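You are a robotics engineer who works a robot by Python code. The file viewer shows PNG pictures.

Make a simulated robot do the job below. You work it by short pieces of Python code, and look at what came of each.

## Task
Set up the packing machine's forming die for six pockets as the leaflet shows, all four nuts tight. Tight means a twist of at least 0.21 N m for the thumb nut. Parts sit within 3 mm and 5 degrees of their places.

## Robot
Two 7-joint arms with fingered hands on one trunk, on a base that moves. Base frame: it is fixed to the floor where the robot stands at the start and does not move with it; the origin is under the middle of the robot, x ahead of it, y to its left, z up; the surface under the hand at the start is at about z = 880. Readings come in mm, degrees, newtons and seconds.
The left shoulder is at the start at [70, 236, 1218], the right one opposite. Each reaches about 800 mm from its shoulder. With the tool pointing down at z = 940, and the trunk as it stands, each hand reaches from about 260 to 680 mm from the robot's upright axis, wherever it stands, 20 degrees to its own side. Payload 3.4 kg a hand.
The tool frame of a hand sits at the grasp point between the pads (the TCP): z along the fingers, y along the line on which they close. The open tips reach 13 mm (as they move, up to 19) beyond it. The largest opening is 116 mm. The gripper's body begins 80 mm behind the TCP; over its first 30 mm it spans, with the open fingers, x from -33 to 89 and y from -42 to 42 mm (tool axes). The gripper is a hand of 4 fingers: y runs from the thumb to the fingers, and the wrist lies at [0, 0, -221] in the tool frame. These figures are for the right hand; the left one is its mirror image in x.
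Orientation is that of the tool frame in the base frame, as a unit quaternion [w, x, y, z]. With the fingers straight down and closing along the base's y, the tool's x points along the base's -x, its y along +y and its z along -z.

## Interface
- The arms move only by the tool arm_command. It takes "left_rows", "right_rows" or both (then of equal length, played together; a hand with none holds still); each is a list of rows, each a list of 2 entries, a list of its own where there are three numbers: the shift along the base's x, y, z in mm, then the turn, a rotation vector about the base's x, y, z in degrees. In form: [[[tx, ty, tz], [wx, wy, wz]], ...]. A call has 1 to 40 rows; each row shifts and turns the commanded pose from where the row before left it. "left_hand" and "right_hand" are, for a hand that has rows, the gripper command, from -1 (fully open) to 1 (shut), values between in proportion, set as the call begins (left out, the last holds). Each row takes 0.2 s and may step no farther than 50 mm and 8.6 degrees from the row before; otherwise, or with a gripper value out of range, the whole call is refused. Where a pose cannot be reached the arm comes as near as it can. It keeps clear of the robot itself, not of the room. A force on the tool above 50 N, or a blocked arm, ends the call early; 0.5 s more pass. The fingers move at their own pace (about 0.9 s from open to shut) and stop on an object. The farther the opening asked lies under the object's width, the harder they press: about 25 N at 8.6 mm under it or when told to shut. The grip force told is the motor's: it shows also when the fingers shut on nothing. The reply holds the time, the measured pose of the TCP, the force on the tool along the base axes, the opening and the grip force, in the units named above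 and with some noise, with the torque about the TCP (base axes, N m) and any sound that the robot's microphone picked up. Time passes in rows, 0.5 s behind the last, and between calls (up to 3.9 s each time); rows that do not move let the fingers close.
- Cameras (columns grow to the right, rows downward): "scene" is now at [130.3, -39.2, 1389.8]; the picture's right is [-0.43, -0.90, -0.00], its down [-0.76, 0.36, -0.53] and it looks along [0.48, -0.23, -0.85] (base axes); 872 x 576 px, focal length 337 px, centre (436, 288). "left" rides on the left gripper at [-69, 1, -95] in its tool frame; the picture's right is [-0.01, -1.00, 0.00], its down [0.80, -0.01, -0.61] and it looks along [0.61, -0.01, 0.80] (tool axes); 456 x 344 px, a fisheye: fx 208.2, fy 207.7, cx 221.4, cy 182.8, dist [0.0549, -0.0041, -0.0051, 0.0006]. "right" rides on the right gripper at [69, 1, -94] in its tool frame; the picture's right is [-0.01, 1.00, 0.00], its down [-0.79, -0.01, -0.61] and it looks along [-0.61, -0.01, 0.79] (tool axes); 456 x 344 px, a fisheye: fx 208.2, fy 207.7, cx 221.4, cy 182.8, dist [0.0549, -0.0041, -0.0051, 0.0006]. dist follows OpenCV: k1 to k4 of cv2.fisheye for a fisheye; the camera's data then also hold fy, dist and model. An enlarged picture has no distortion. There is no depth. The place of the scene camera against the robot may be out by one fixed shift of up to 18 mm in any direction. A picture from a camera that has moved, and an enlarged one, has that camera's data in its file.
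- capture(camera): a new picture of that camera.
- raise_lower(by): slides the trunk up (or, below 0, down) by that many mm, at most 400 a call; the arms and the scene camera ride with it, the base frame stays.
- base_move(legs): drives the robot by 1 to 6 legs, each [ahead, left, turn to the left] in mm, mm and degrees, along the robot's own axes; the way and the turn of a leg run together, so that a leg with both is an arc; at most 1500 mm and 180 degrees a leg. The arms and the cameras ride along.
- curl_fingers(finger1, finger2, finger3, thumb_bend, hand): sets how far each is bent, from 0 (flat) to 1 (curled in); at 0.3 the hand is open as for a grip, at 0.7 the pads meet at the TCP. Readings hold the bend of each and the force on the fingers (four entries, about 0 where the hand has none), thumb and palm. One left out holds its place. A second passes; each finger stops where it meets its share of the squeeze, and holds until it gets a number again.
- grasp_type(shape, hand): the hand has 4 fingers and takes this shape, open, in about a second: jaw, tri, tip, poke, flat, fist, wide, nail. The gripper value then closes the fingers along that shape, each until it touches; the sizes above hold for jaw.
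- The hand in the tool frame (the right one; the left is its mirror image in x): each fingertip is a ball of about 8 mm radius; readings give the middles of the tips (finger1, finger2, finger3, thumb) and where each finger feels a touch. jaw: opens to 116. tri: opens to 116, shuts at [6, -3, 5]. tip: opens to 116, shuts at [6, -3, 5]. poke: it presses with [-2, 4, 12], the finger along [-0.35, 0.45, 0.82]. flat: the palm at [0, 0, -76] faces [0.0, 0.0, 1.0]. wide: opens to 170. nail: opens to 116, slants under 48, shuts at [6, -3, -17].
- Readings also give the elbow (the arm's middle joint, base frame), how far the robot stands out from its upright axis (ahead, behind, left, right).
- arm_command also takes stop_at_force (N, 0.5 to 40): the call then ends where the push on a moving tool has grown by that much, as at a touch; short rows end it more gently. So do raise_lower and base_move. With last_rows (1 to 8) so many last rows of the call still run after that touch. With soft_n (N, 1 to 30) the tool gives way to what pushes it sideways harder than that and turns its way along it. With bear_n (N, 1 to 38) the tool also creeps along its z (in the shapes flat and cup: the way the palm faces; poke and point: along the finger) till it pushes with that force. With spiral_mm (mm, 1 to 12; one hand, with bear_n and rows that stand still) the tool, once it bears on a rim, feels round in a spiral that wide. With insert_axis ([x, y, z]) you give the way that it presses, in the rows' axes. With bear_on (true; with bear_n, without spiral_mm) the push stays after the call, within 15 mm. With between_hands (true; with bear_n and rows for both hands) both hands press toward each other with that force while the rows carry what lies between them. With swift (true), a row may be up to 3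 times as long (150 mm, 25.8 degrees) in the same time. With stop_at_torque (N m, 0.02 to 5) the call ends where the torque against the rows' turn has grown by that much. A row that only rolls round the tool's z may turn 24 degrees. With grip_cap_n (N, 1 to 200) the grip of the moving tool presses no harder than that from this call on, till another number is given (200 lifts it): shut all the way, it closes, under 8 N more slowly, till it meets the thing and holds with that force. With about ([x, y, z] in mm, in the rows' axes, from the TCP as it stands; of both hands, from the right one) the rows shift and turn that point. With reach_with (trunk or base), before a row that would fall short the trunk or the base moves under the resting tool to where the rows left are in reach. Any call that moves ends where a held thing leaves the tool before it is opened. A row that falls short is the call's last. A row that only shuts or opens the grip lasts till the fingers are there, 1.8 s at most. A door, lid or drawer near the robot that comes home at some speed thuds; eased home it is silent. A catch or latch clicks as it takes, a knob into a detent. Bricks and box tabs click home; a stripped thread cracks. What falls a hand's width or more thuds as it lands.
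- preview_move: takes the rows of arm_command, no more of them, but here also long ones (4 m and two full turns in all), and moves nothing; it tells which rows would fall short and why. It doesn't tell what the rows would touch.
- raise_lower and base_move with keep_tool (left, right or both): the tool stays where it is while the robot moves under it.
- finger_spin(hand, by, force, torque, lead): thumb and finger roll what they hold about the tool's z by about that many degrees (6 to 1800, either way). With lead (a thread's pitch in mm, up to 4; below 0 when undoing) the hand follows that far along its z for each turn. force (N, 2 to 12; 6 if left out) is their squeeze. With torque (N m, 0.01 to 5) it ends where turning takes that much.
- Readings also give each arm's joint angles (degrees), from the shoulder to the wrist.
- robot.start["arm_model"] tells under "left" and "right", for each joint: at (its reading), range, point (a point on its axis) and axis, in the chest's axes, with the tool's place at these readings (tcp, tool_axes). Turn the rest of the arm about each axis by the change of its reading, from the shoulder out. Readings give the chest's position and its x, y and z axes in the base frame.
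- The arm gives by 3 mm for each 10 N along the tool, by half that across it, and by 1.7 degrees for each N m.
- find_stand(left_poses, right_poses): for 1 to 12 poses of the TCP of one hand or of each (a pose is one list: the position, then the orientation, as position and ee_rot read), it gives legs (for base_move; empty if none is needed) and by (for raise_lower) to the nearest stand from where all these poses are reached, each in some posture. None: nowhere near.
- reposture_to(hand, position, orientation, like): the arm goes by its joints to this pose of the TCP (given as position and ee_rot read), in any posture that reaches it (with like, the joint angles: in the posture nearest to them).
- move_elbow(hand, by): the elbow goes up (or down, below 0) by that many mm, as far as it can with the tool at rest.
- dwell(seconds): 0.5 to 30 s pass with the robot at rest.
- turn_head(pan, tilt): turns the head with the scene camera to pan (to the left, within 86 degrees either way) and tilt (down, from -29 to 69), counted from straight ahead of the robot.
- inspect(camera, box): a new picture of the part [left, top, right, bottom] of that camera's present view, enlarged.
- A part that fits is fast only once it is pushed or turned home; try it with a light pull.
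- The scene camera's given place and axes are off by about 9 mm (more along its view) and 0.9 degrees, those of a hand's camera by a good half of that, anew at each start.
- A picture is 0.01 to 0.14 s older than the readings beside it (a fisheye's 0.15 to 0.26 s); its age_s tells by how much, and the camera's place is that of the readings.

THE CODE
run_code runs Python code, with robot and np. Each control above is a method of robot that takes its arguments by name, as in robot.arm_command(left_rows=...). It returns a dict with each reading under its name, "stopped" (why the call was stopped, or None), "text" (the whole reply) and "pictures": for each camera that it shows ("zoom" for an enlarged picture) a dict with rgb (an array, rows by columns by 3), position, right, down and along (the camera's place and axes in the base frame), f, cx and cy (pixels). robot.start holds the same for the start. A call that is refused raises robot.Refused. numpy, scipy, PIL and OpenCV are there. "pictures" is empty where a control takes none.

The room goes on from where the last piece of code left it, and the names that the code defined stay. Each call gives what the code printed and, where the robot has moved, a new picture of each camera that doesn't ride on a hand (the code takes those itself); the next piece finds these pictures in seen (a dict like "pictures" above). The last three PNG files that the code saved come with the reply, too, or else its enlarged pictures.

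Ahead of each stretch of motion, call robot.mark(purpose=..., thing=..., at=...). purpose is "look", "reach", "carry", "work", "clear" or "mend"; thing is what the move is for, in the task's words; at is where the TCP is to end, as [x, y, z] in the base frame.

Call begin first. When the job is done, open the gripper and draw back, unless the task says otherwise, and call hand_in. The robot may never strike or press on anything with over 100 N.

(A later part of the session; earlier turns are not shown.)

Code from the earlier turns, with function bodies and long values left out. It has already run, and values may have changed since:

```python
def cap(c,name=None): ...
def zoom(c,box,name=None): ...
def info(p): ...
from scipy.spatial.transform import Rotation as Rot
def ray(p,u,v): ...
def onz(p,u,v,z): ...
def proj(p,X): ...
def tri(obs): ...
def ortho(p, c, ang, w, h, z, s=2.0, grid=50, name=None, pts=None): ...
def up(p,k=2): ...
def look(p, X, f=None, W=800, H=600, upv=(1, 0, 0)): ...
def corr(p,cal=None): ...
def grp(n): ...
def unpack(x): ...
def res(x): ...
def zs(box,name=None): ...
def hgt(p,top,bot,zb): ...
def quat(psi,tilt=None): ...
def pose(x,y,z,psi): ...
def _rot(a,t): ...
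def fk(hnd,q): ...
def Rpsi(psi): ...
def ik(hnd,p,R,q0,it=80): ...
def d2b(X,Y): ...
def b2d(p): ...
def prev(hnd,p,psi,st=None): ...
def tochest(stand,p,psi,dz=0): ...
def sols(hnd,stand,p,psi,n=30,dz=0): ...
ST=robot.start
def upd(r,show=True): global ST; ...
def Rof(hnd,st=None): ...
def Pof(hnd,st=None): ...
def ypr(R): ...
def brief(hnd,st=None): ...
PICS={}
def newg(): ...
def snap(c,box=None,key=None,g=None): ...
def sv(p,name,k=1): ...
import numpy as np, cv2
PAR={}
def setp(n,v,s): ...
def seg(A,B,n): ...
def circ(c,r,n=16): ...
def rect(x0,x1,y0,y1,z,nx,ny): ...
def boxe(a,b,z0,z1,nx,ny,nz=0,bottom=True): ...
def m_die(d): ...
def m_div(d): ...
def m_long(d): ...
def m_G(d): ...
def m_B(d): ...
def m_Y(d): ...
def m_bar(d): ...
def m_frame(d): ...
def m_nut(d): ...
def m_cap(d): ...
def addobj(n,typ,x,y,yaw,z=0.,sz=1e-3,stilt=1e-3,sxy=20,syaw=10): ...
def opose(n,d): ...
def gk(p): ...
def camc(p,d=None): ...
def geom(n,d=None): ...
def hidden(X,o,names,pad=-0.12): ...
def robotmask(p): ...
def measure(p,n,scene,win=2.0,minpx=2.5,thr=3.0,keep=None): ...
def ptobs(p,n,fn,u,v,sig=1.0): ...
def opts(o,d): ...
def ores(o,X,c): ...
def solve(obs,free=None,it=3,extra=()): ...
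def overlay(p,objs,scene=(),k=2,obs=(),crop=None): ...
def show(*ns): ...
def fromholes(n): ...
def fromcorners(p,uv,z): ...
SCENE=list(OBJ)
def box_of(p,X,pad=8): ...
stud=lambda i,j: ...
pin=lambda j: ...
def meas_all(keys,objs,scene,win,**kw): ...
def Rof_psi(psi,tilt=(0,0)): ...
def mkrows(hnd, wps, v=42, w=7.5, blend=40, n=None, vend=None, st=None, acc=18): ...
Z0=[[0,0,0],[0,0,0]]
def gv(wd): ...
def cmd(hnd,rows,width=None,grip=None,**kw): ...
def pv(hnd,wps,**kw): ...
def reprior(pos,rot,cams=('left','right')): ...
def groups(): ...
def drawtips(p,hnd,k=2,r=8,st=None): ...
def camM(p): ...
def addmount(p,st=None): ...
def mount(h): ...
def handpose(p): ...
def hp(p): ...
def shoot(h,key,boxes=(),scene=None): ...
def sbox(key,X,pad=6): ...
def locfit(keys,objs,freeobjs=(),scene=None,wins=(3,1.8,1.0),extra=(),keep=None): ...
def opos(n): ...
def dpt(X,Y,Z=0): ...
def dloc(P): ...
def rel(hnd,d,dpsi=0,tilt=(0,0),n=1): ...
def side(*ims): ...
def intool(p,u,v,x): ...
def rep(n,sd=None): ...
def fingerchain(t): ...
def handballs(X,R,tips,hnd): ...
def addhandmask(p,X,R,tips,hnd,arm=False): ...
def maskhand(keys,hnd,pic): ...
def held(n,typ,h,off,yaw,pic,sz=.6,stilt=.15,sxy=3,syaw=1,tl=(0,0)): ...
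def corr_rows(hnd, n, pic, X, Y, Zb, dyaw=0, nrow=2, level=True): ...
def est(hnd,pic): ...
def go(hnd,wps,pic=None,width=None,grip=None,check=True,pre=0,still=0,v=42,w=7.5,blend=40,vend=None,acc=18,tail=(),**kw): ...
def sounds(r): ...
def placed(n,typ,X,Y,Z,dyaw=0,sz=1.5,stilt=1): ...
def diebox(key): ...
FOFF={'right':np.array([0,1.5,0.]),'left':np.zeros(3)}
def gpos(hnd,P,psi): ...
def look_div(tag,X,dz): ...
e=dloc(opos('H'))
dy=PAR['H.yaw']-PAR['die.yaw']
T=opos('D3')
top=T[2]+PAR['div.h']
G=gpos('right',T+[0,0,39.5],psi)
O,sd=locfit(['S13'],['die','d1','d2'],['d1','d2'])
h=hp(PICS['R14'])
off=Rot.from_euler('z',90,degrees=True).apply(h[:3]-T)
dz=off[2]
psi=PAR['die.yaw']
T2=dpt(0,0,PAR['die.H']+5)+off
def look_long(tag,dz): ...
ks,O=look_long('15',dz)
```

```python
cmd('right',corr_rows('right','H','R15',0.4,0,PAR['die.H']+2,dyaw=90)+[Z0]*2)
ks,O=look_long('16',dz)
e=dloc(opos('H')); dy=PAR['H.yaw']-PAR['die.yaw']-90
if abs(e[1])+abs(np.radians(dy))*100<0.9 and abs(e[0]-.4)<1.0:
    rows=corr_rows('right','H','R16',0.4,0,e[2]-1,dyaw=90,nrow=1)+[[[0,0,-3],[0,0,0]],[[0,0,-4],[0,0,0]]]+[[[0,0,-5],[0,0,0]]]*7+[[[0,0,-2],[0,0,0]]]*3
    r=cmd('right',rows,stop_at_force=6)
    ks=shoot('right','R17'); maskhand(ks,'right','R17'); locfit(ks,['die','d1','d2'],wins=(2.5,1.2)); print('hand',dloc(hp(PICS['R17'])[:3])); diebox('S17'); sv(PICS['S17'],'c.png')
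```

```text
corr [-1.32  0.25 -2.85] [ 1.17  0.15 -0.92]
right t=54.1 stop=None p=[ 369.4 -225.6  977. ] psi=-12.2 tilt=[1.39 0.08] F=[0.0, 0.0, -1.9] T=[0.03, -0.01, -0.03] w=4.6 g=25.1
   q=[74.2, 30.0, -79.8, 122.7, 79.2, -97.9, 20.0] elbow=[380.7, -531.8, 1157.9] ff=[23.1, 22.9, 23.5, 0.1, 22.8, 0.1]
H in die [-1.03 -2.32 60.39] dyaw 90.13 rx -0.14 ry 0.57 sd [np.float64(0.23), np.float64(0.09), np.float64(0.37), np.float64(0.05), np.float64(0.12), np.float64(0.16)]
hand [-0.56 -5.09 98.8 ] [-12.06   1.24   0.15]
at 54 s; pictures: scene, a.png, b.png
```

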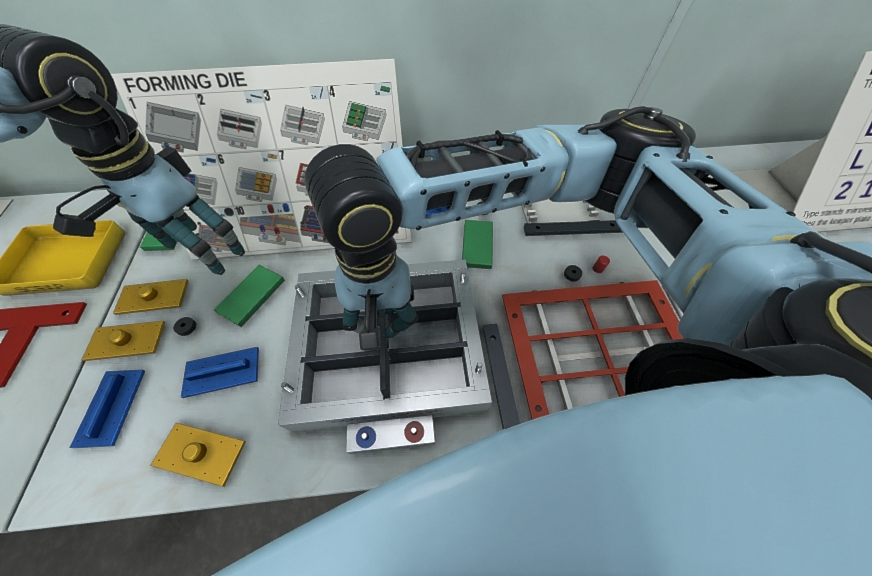

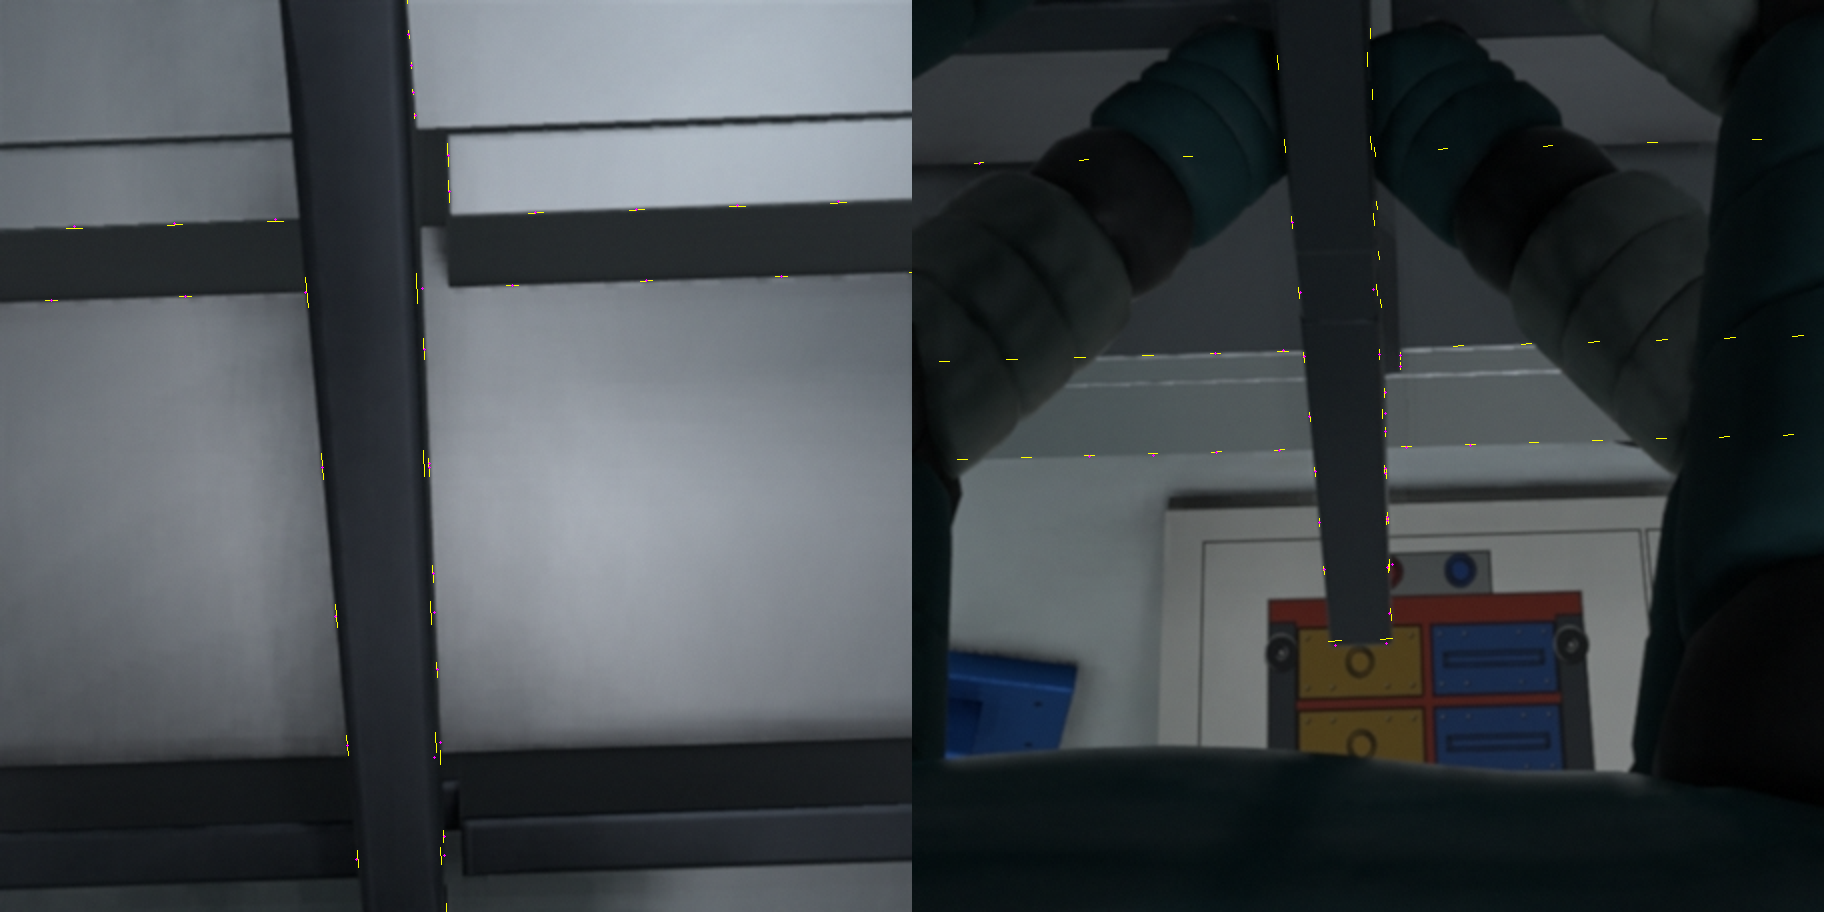

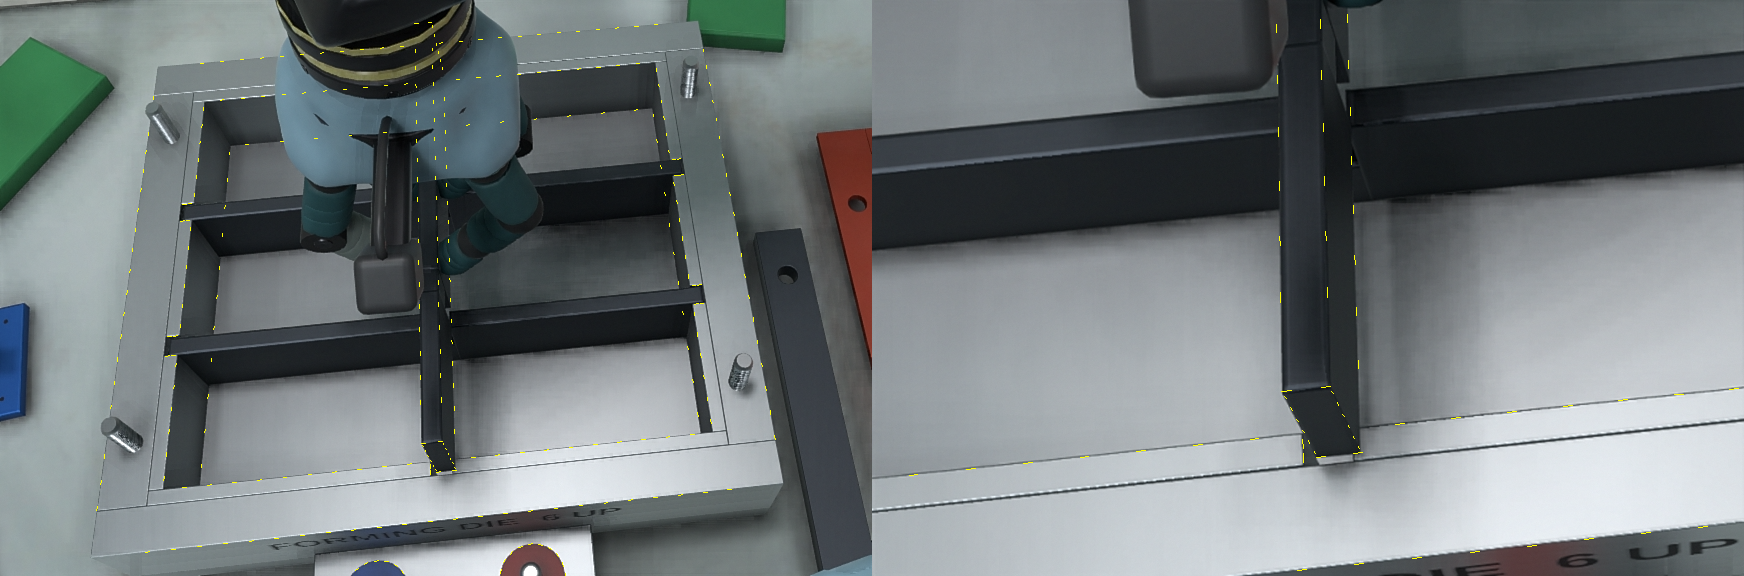

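```python
def dvec(x,y,z=0): return dpt(x,y,z)-dpt(0,0,0)
cmd('right',rel('right',dvec(0.8,2.3,-.7),-.1)+[Z0]*2)
ks,O=look_long('17',dz)
```

```text
right t=54.8 stop=None p=[ 369.4 -222.6  976.2] psi=-12.2 tilt=[1.39 0.08] F=[-0.2, 0.1, -2.3] T=[-0.01, -0.01, -0.02] w=4.5 g=24.7
   q=[74.1, 29.4, -79.9, 122.1, 79.0, -97.8, 19.9] elbow=[378.7, -529.5, 1156.7] ff=[22.8, 23.2, 23.9, 0.1, 22.2, 0.0]
H in die [-1.15  0.49 59.93] dyaw 90.08 rx -0.01 ry 0.65 sd [np.float64(0.22), np.float64(0.09), np.float64(0.34), np.float64(0.04), np.float64(0.11), np.float64(0.15)]
hand [-0.84 -2.39 97.72] [-12.18   1.25   0.17]
at 55 s; pictures: scene, a.png, b.png
```

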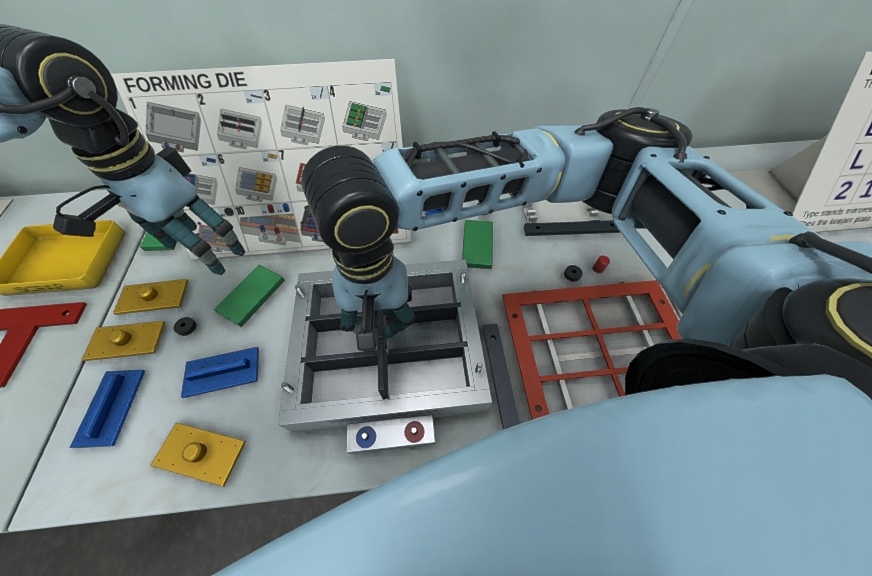

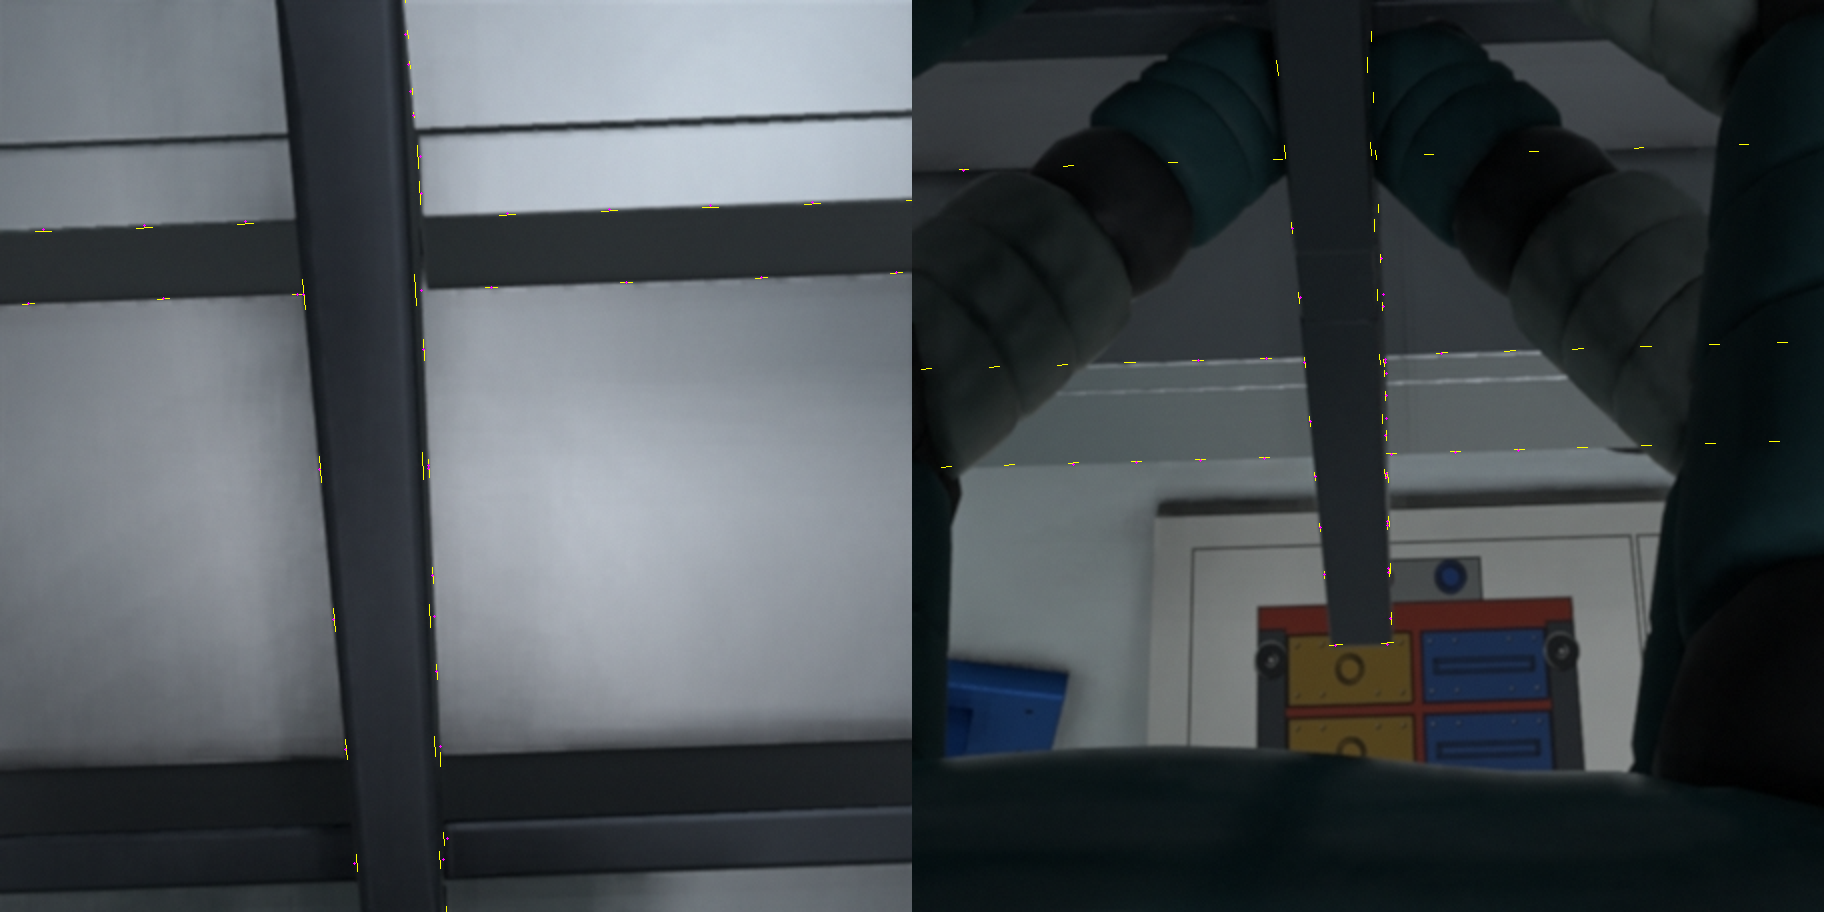

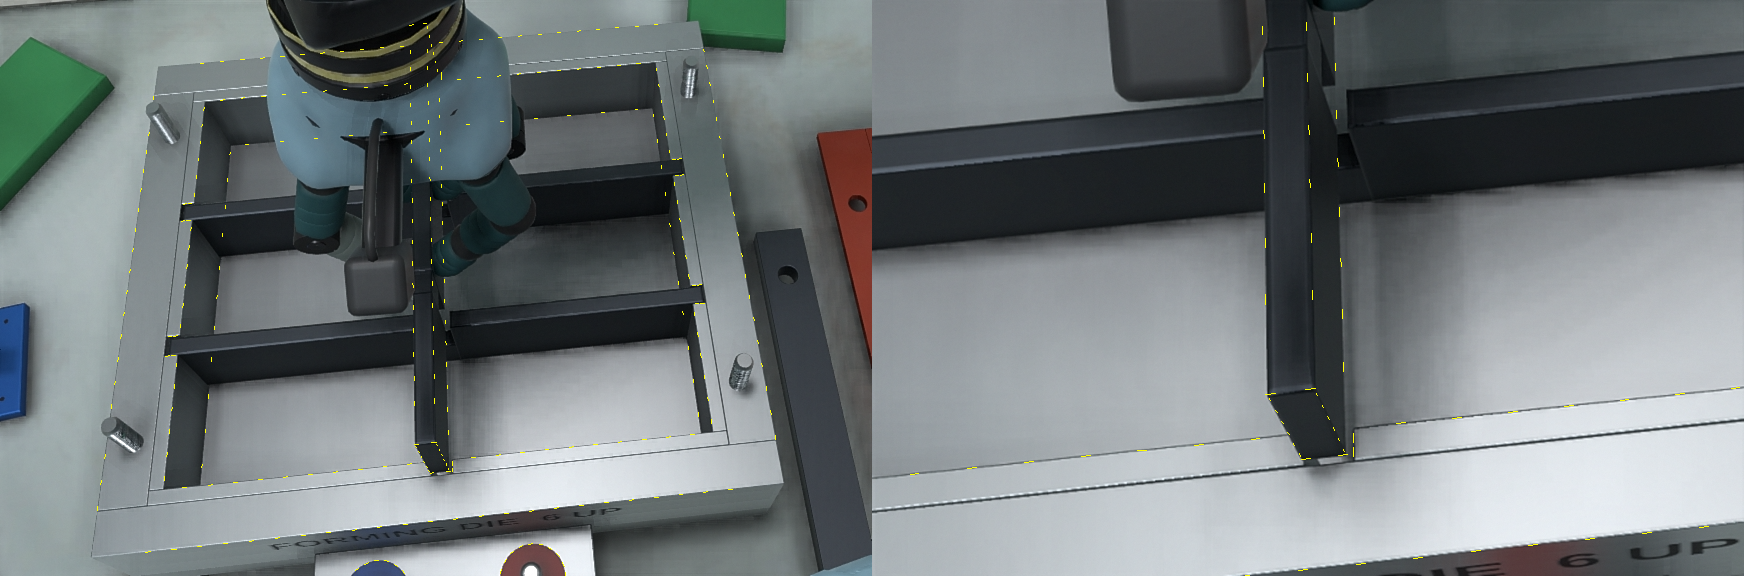

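```python
rows=rel('right',dvec(1.3,-.4,-.5),-.05)+[[[0,0,-2],[0,0,0]],[[0,0,-3],[0,0,0]],[[0,0,-4],[0,0,0]]]+[[[0,0,-5],[0,0,0]]]*6+[[[0,0,-2.5],[0,0,0]]]*4
r=cmd('right',rows,stop_at_force=6)
ks=shoot('right','R18'); maskhand(ks,'right','R18'); locfit(ks,['die','d1','d2'],wins=(2.5,1.2)); print('hand',dloc(hp(PICS['R18'])[:3])); diebox('S18'); sv(PICS['S18'],'c.png'); sv(PICS['R18'],'a.png',2)
```

```text
right t=58.2 stop=stopped in row 14 (right hand): the force on the tool changed by as much as was asked; the commanded pose now lies on the row's line, as far along as the tool got p=[ 370.8 -224.1  931.9] psi=-12.1 tilt=[1.39 0.08] F=[-1.5, 1.6, -0.8] T=[0.01, -0.02, 0.04] w=4.6 g=24.7
   q=[69.9, 30.3, -84.2, 120.5, 72.5, -93.5, 18.0] elbow=[373.5, -536.3, 1135.6] ff=[23.0, 25.4, 24.5, 0.0, 22.5, 0.1]
hand [ 0.45 -3.03 53.19]
at 58 s; pictures: scene, c.png, a.png
```

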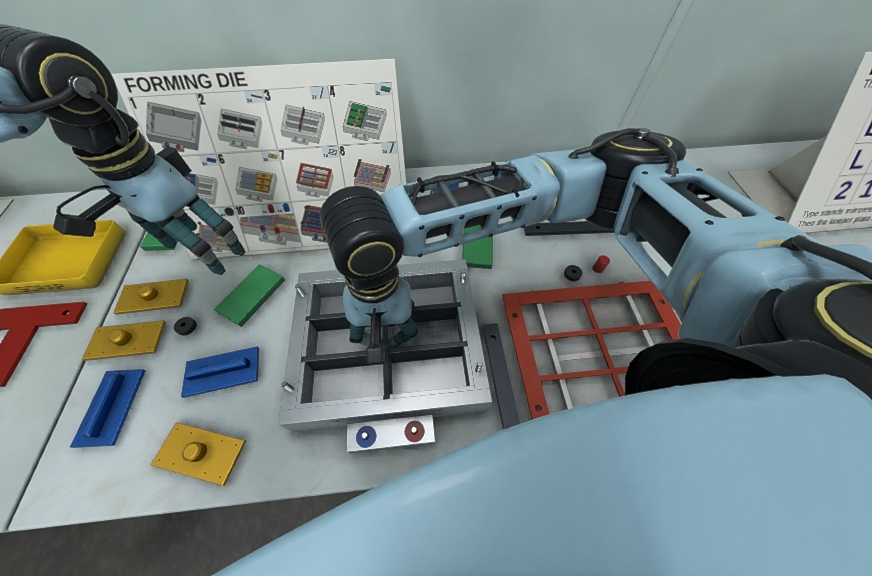

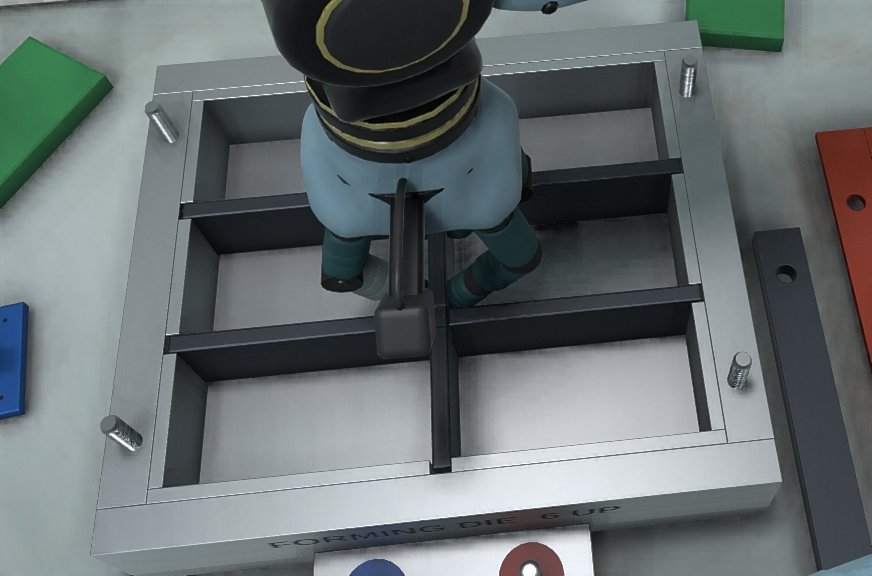

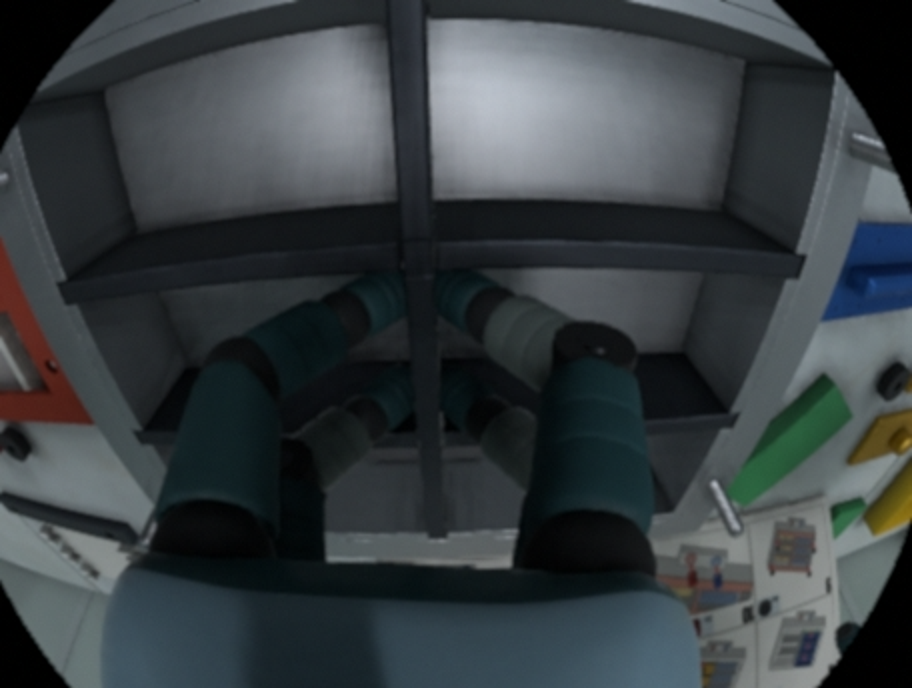

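```python
h=hp(PICS['R18']); psi=PAR['G3.yaw']+90; T=opos('G3')
robot.mark(purpose='clear',thing='long divider',at=[h[0],h[1],965])
cmd('right',[Z0],width=18)
cmd('right',[[[0,0,10],[0,0,0]],[[0,0,16],[0,0,0]]])
G=gpos('right',T+[0,0,14.5],psi); print(T,psi)
robot.mark(purpose='reach',thing='green spacer',at=G.tolist())
p0=Pof('right')
go('right',[(p0[0],p0[1],1000,-12),(G[0],G[1],995,psi),(G[0],G[1],G[2]+25,psi)],width=72,blend=[25,40],vend=8,still=1)
ks=shoot('right','R19',[[130,30,310,210]]); maskhand(ks,'right','R19')
locfit(ks,['G3','die','B3','nutBR','capB','barB']); print(hp(PICS['R19']),Rof_psi(psi).inv().apply(hp(PICS['R19'])[:3]-T))
overlay(PICS['R19'],SCENE).save('a.png')
placed('d3','long',0,0,13.3,90); diebox('S19'); O,sd=locfit(['S19'],['die','d1','d2','d3'],['d1','d2','d3']); rep('d1',sd); rep('d2',sd); rep('d3',sd)
overlay(PICS['S19'],['die','d1','d2','d3'],k=2).save('b.png')
```

```text
right t=59.2 stop=None p=[ 372.5 -223.9  930.6] psi=-12.2 tilt=[1.39 0.08] F=[0.1, 0.8, 0.5] T=[0.01, 0.04, 0.01] w=18.0 g=0.0
   q=[69.9, 30.3, -84.2, 120.5, 72.5, -93.5, 18.0] elbow=[373.5, -536.3, 1135.6] ff=[0.0, 0.0, 0.0, 0.0, 0.0, 0.0]
right t=60.2 stop=None p=[ 371.9 -223.9  957.6] psi=-12.1 tilt=[1.39 0.08] F=[0.0, 0.2, -0.5] T=[0.03, 0.01, 0.01] w=17.5 g=0.0
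   q=[71.9, 30.2, -81.5, 121.8, 76.0, -96.2, 18.8] elbow=[375.9, -532.9, 1146.2] ff=[0.0, 0.1, 0.0, 0.0, 0.1, 0.0]
[ 524.64 -435.2   878.42] -22.907130401141643
right t=63.3 stop=None p=[ 526.  -437.4  917.1] psi=-23.0 tilt=[-0.16 -0.2 ] F=[0.4, -0.7, -0.4] T=[0.03, 0.01, -0.03] w=72.6 g=0.0
   q=[66.9, 59.1, -75.7, 103.0, 77.0, -87.2, -17.1] elbow=[306.1, -650.9, 1162.9] ff=[0.0, 0.0, 0.1, 0.1, 0.0, 0.0]
[ 525.04 -439.35  917.08  -23.01   -0.3    -0.04] [ -1.98  -3.67 -38.66]
d1 in die [34.05  0.   13.51] dyaw -0.02 rx -0.07 ry 0.24 sd [np.float64(0.72), np.float64(1.48), np.float64(1.32), np.float64(0.46), np.float64(0.83), np.float64(0.33)]
d2 in die [-32.1    0.    13.48] dyaw 0.02 rx 0.02 ry 0.20 sd [np.float64(0.59), np.float64(1.47), np.float64(1.39), np.float64(0.36), np.float64(0.88), np.float64(0.31)]
d3 in die [-0.   -0.18 13.05] dyaw 89.95 rx -0.31 ry 0.05 sd [np.float64(1.47), np.float64(0.37), np.float64(1.48), np.float64(0.16), np.float64(0.33), np.float64(0.97)]
at 63 s; pictures: scene, a.png, b.png
```

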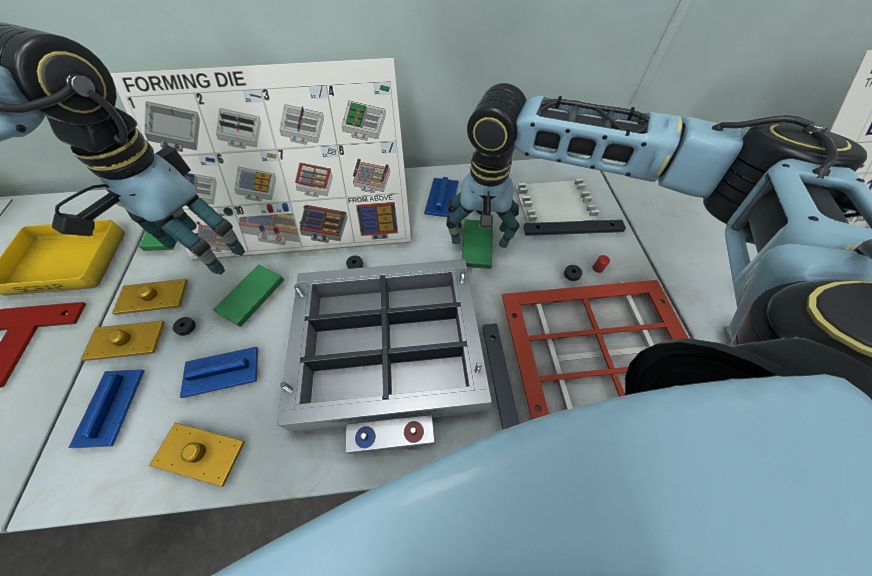

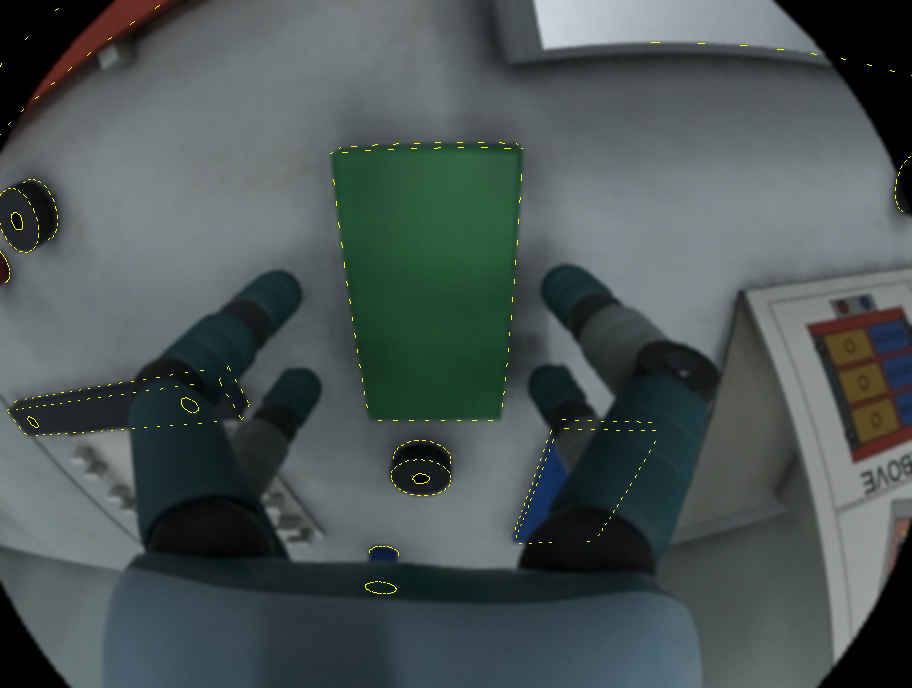

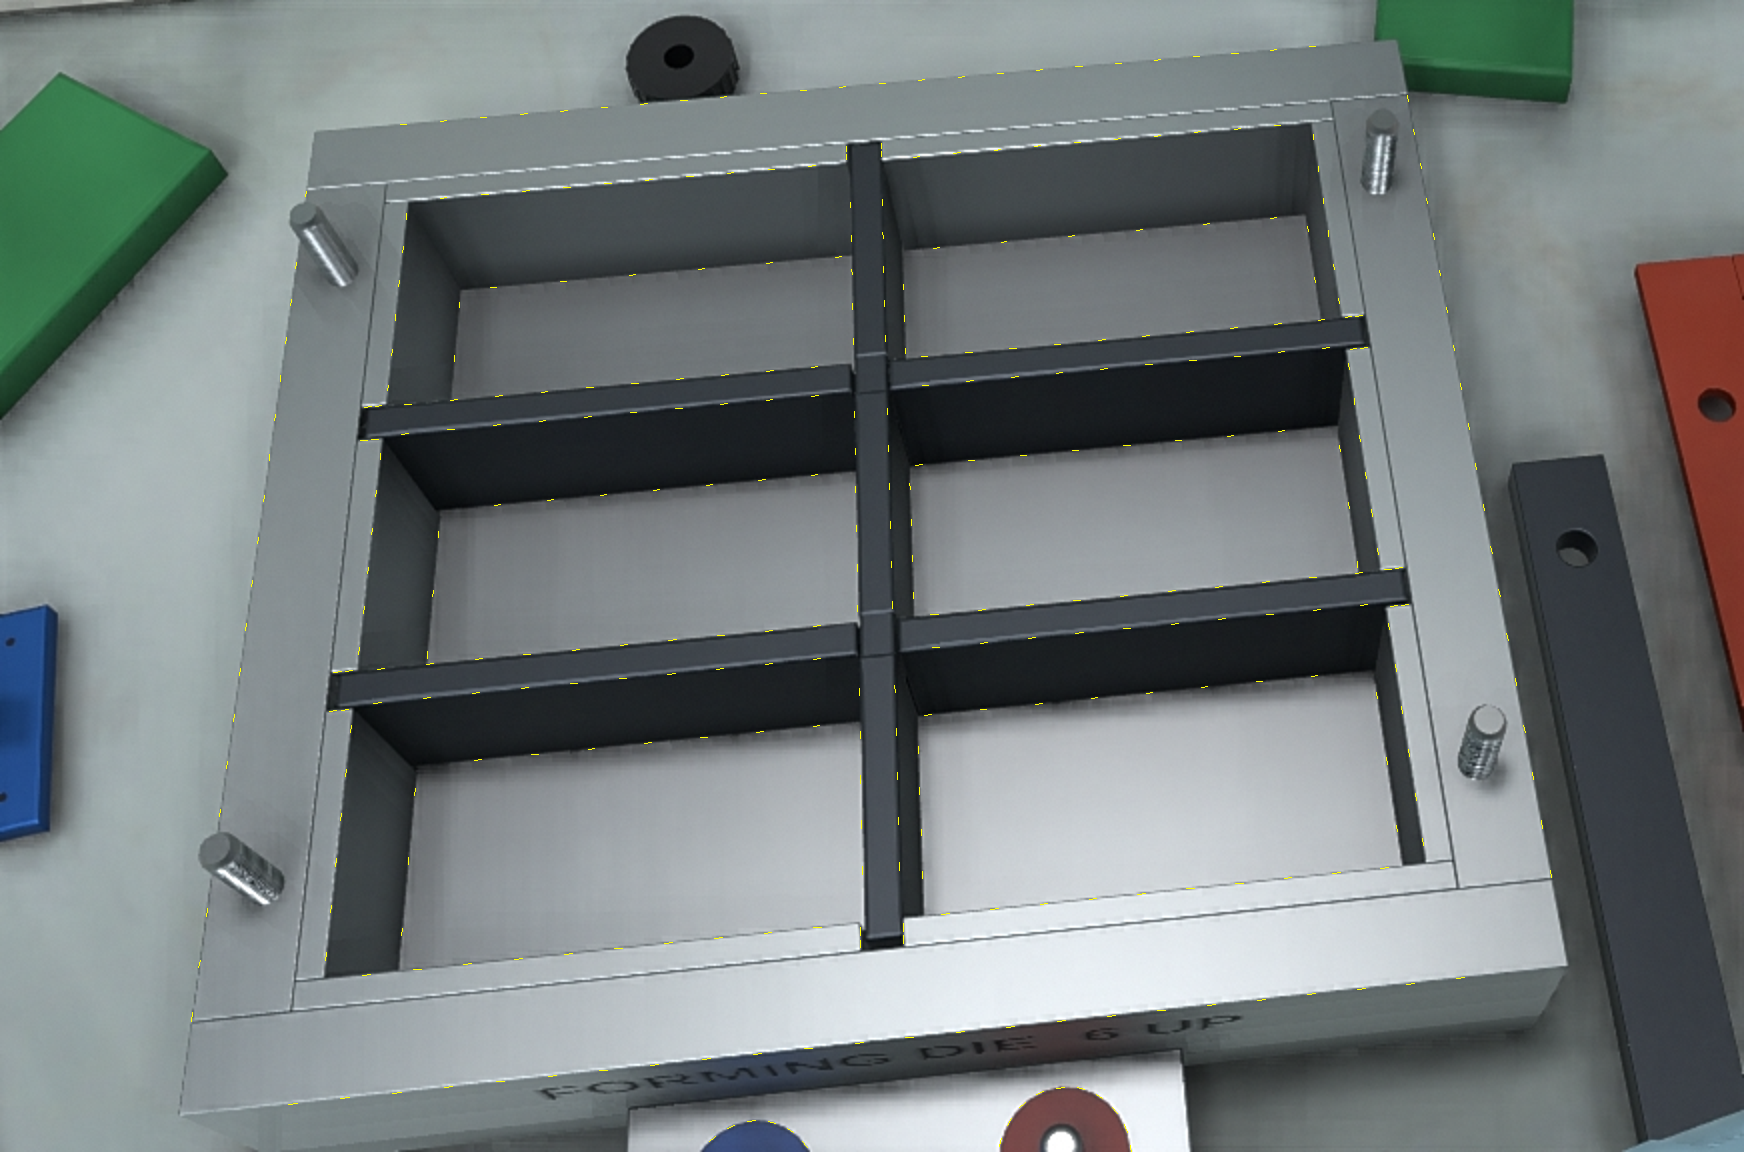

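```python
go('right',[(G[0],G[1],G[2]+8,psi)],pic='R19',v=8,acc=8,vend=5,tail=[[[0,0,-2],[0,0,0]]]*7,stop_at_force=3)
ks=shoot('right','R20',[[130,30,310,210]]); maskhand(ks,'right','R20')
locfit(ks,['G3','die','B3','nutBR','capB','barB']); print(hp(PICS['R20']),Rof_psi(psi).inv().apply(hp(PICS['R20'])[:3]-T)); print(ST['right_fingertips'])
sbox('tmp',[T+[0,60,0],T+[0,-60,60],T+[-60,0,0]]); sv(PICS['tmp'],'b.png'); sv(PICS['R20'],'a.png',2)
```

```text
right t=65.9 stop=stopped in row 10 (right hand): the force on the tool changed by as much as was asked; the commanded pose now lies on the row's line, as far along as the tool got p=[ 522.9 -432.8  894.3] psi=-23.0 tilt=[ 0.22 -0.05] F=[0.0, -0.3, 0.5] T=[0.03, 0.02, -0.01] w=73.2 g=0.0
   q=[64.5, 57.8, -76.6, 101.7, 75.1, -84.2, -16.9] elbow=[306.6, -647.2, 1153.2] ff=[0.1, 0.0, 0.0, 0.0, 0.0, 0.0]
[ 524.19 -433.96  893.11  -22.99    0.13    0.07] [  0.9    0.97 -14.69]
[[18.5, 43.8, 4.4], [-19.5, 44.2, 4.7], [-18.6, -43.7, 4.1], [19.0, -43.9, 5.3]]
at 66 s; pictures: scene, b.png, a.png
```

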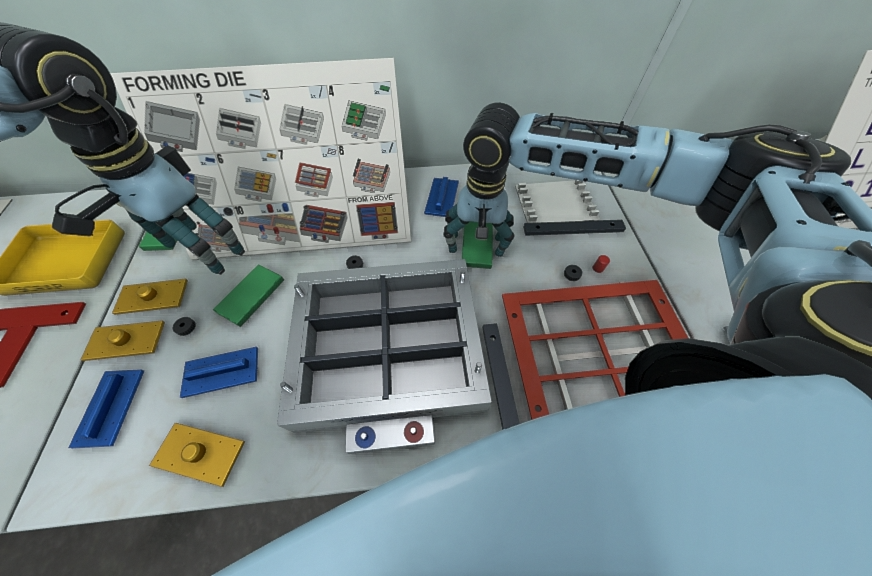

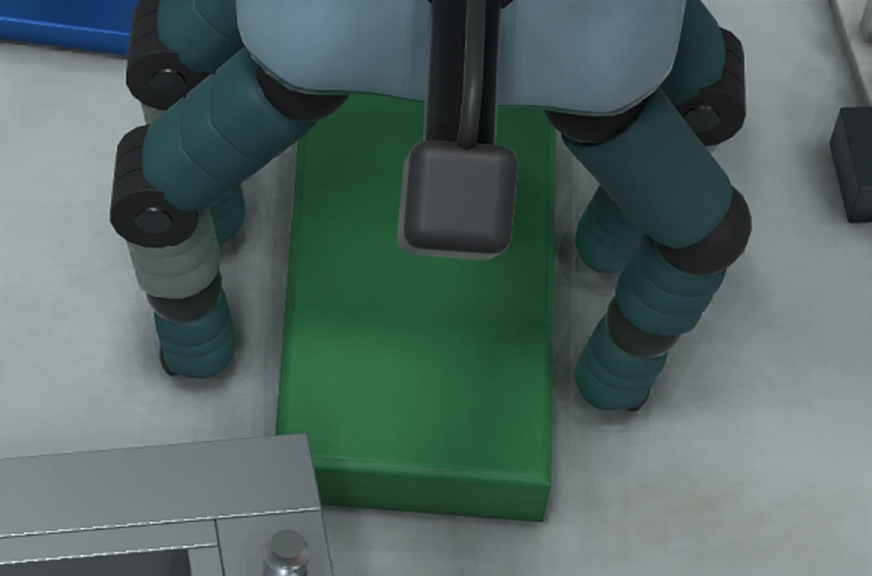

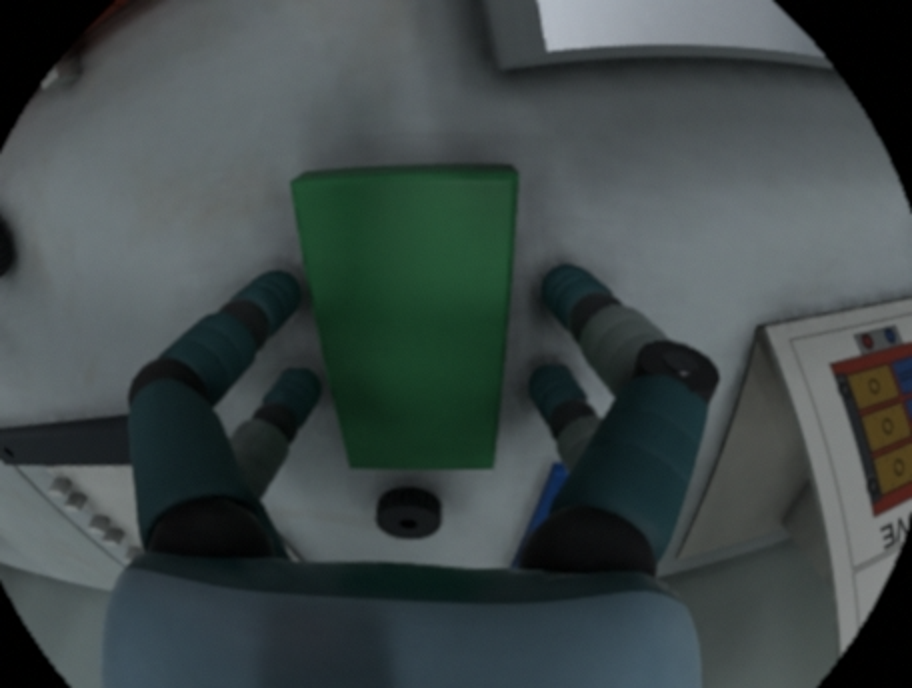

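```python
FOFF['right']=np.array([0,1.7,1.7])
d=Rof_psi(psi).apply([-.5,-2.4,-1.6])
cmd('right',rel('right',d)+[Z0])
cmd('right',[Z0],grip=1,grip_cap_n=14)
ks=shoot('right','R21',[[130,30,310,210]]); maskhand(ks,'right','R21')
locfit(ks,['die','B3','nutBR','capB','barB','nutR'],wins=(2.5,1.2)); O,sd=locfit(ks,['G3','die','B3','nutBR','capB','barB','nutR'],['G3']); T=opos('G3'); h=hp(PICS['R21'])
print(h,Rof_psi(psi).inv().apply(h[:3]-T),PAR['G3.yaw']+90); print(ST['right_fingertips'])
sbox('tmp',[T+[0,60,0],T+[0,-60,60],T+[-60,0,0]]); sv(PICS['tmp'],'b.png'); overlay(PICS['R21'],SCENE).save('a.png')
```

```text
right t=66.4 stop=None p=[ 523.1 -434.2  895.3] psi=-23.0 tilt=[ 0.34 -0.07] F=[0.6, -0.5, -0.1] T=[0.02, 0.03, -0.02] w=72.9 g=0.2
   q=[64.5, 58.3, -76.4, 102.1, 75.3, -84.2, -17.0] elbow=[305.1, -649.6, 1153.2] ff=[0.1, 0.1, 0.1, 0.0, 0.0, 0.0]
right t=68.1 stop=None p=[ 523.1 -434.4  894.9] psi=-23.0 tilt=[ 0.34 -0.07] F=[-0.2, -0.5, -0.6] T=[0.0, 0.0, -0.03] w=51.1 g=14.1
   q=[64.5, 58.3, -76.4, 102.1, 75.3, -84.2, -17.1] elbow=[305.1, -649.6, 1153.2] ff=[12.4, 12.1, 11.9, 0.0, 12.7, 0.0]
[ 522.52 -435.59  894.54  -22.75    0.24   -0.1 ] [  1.01  -2.05 -16.11] -22.65852331216402
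[[18.8, 33.4, 4.5], [-19.2, 33.8, 5.1], [-18.9, -33.5, 3.3], [19.0, -33.7, 4.1]]
at 68 s; pictures: scene, b.png, a.png
```

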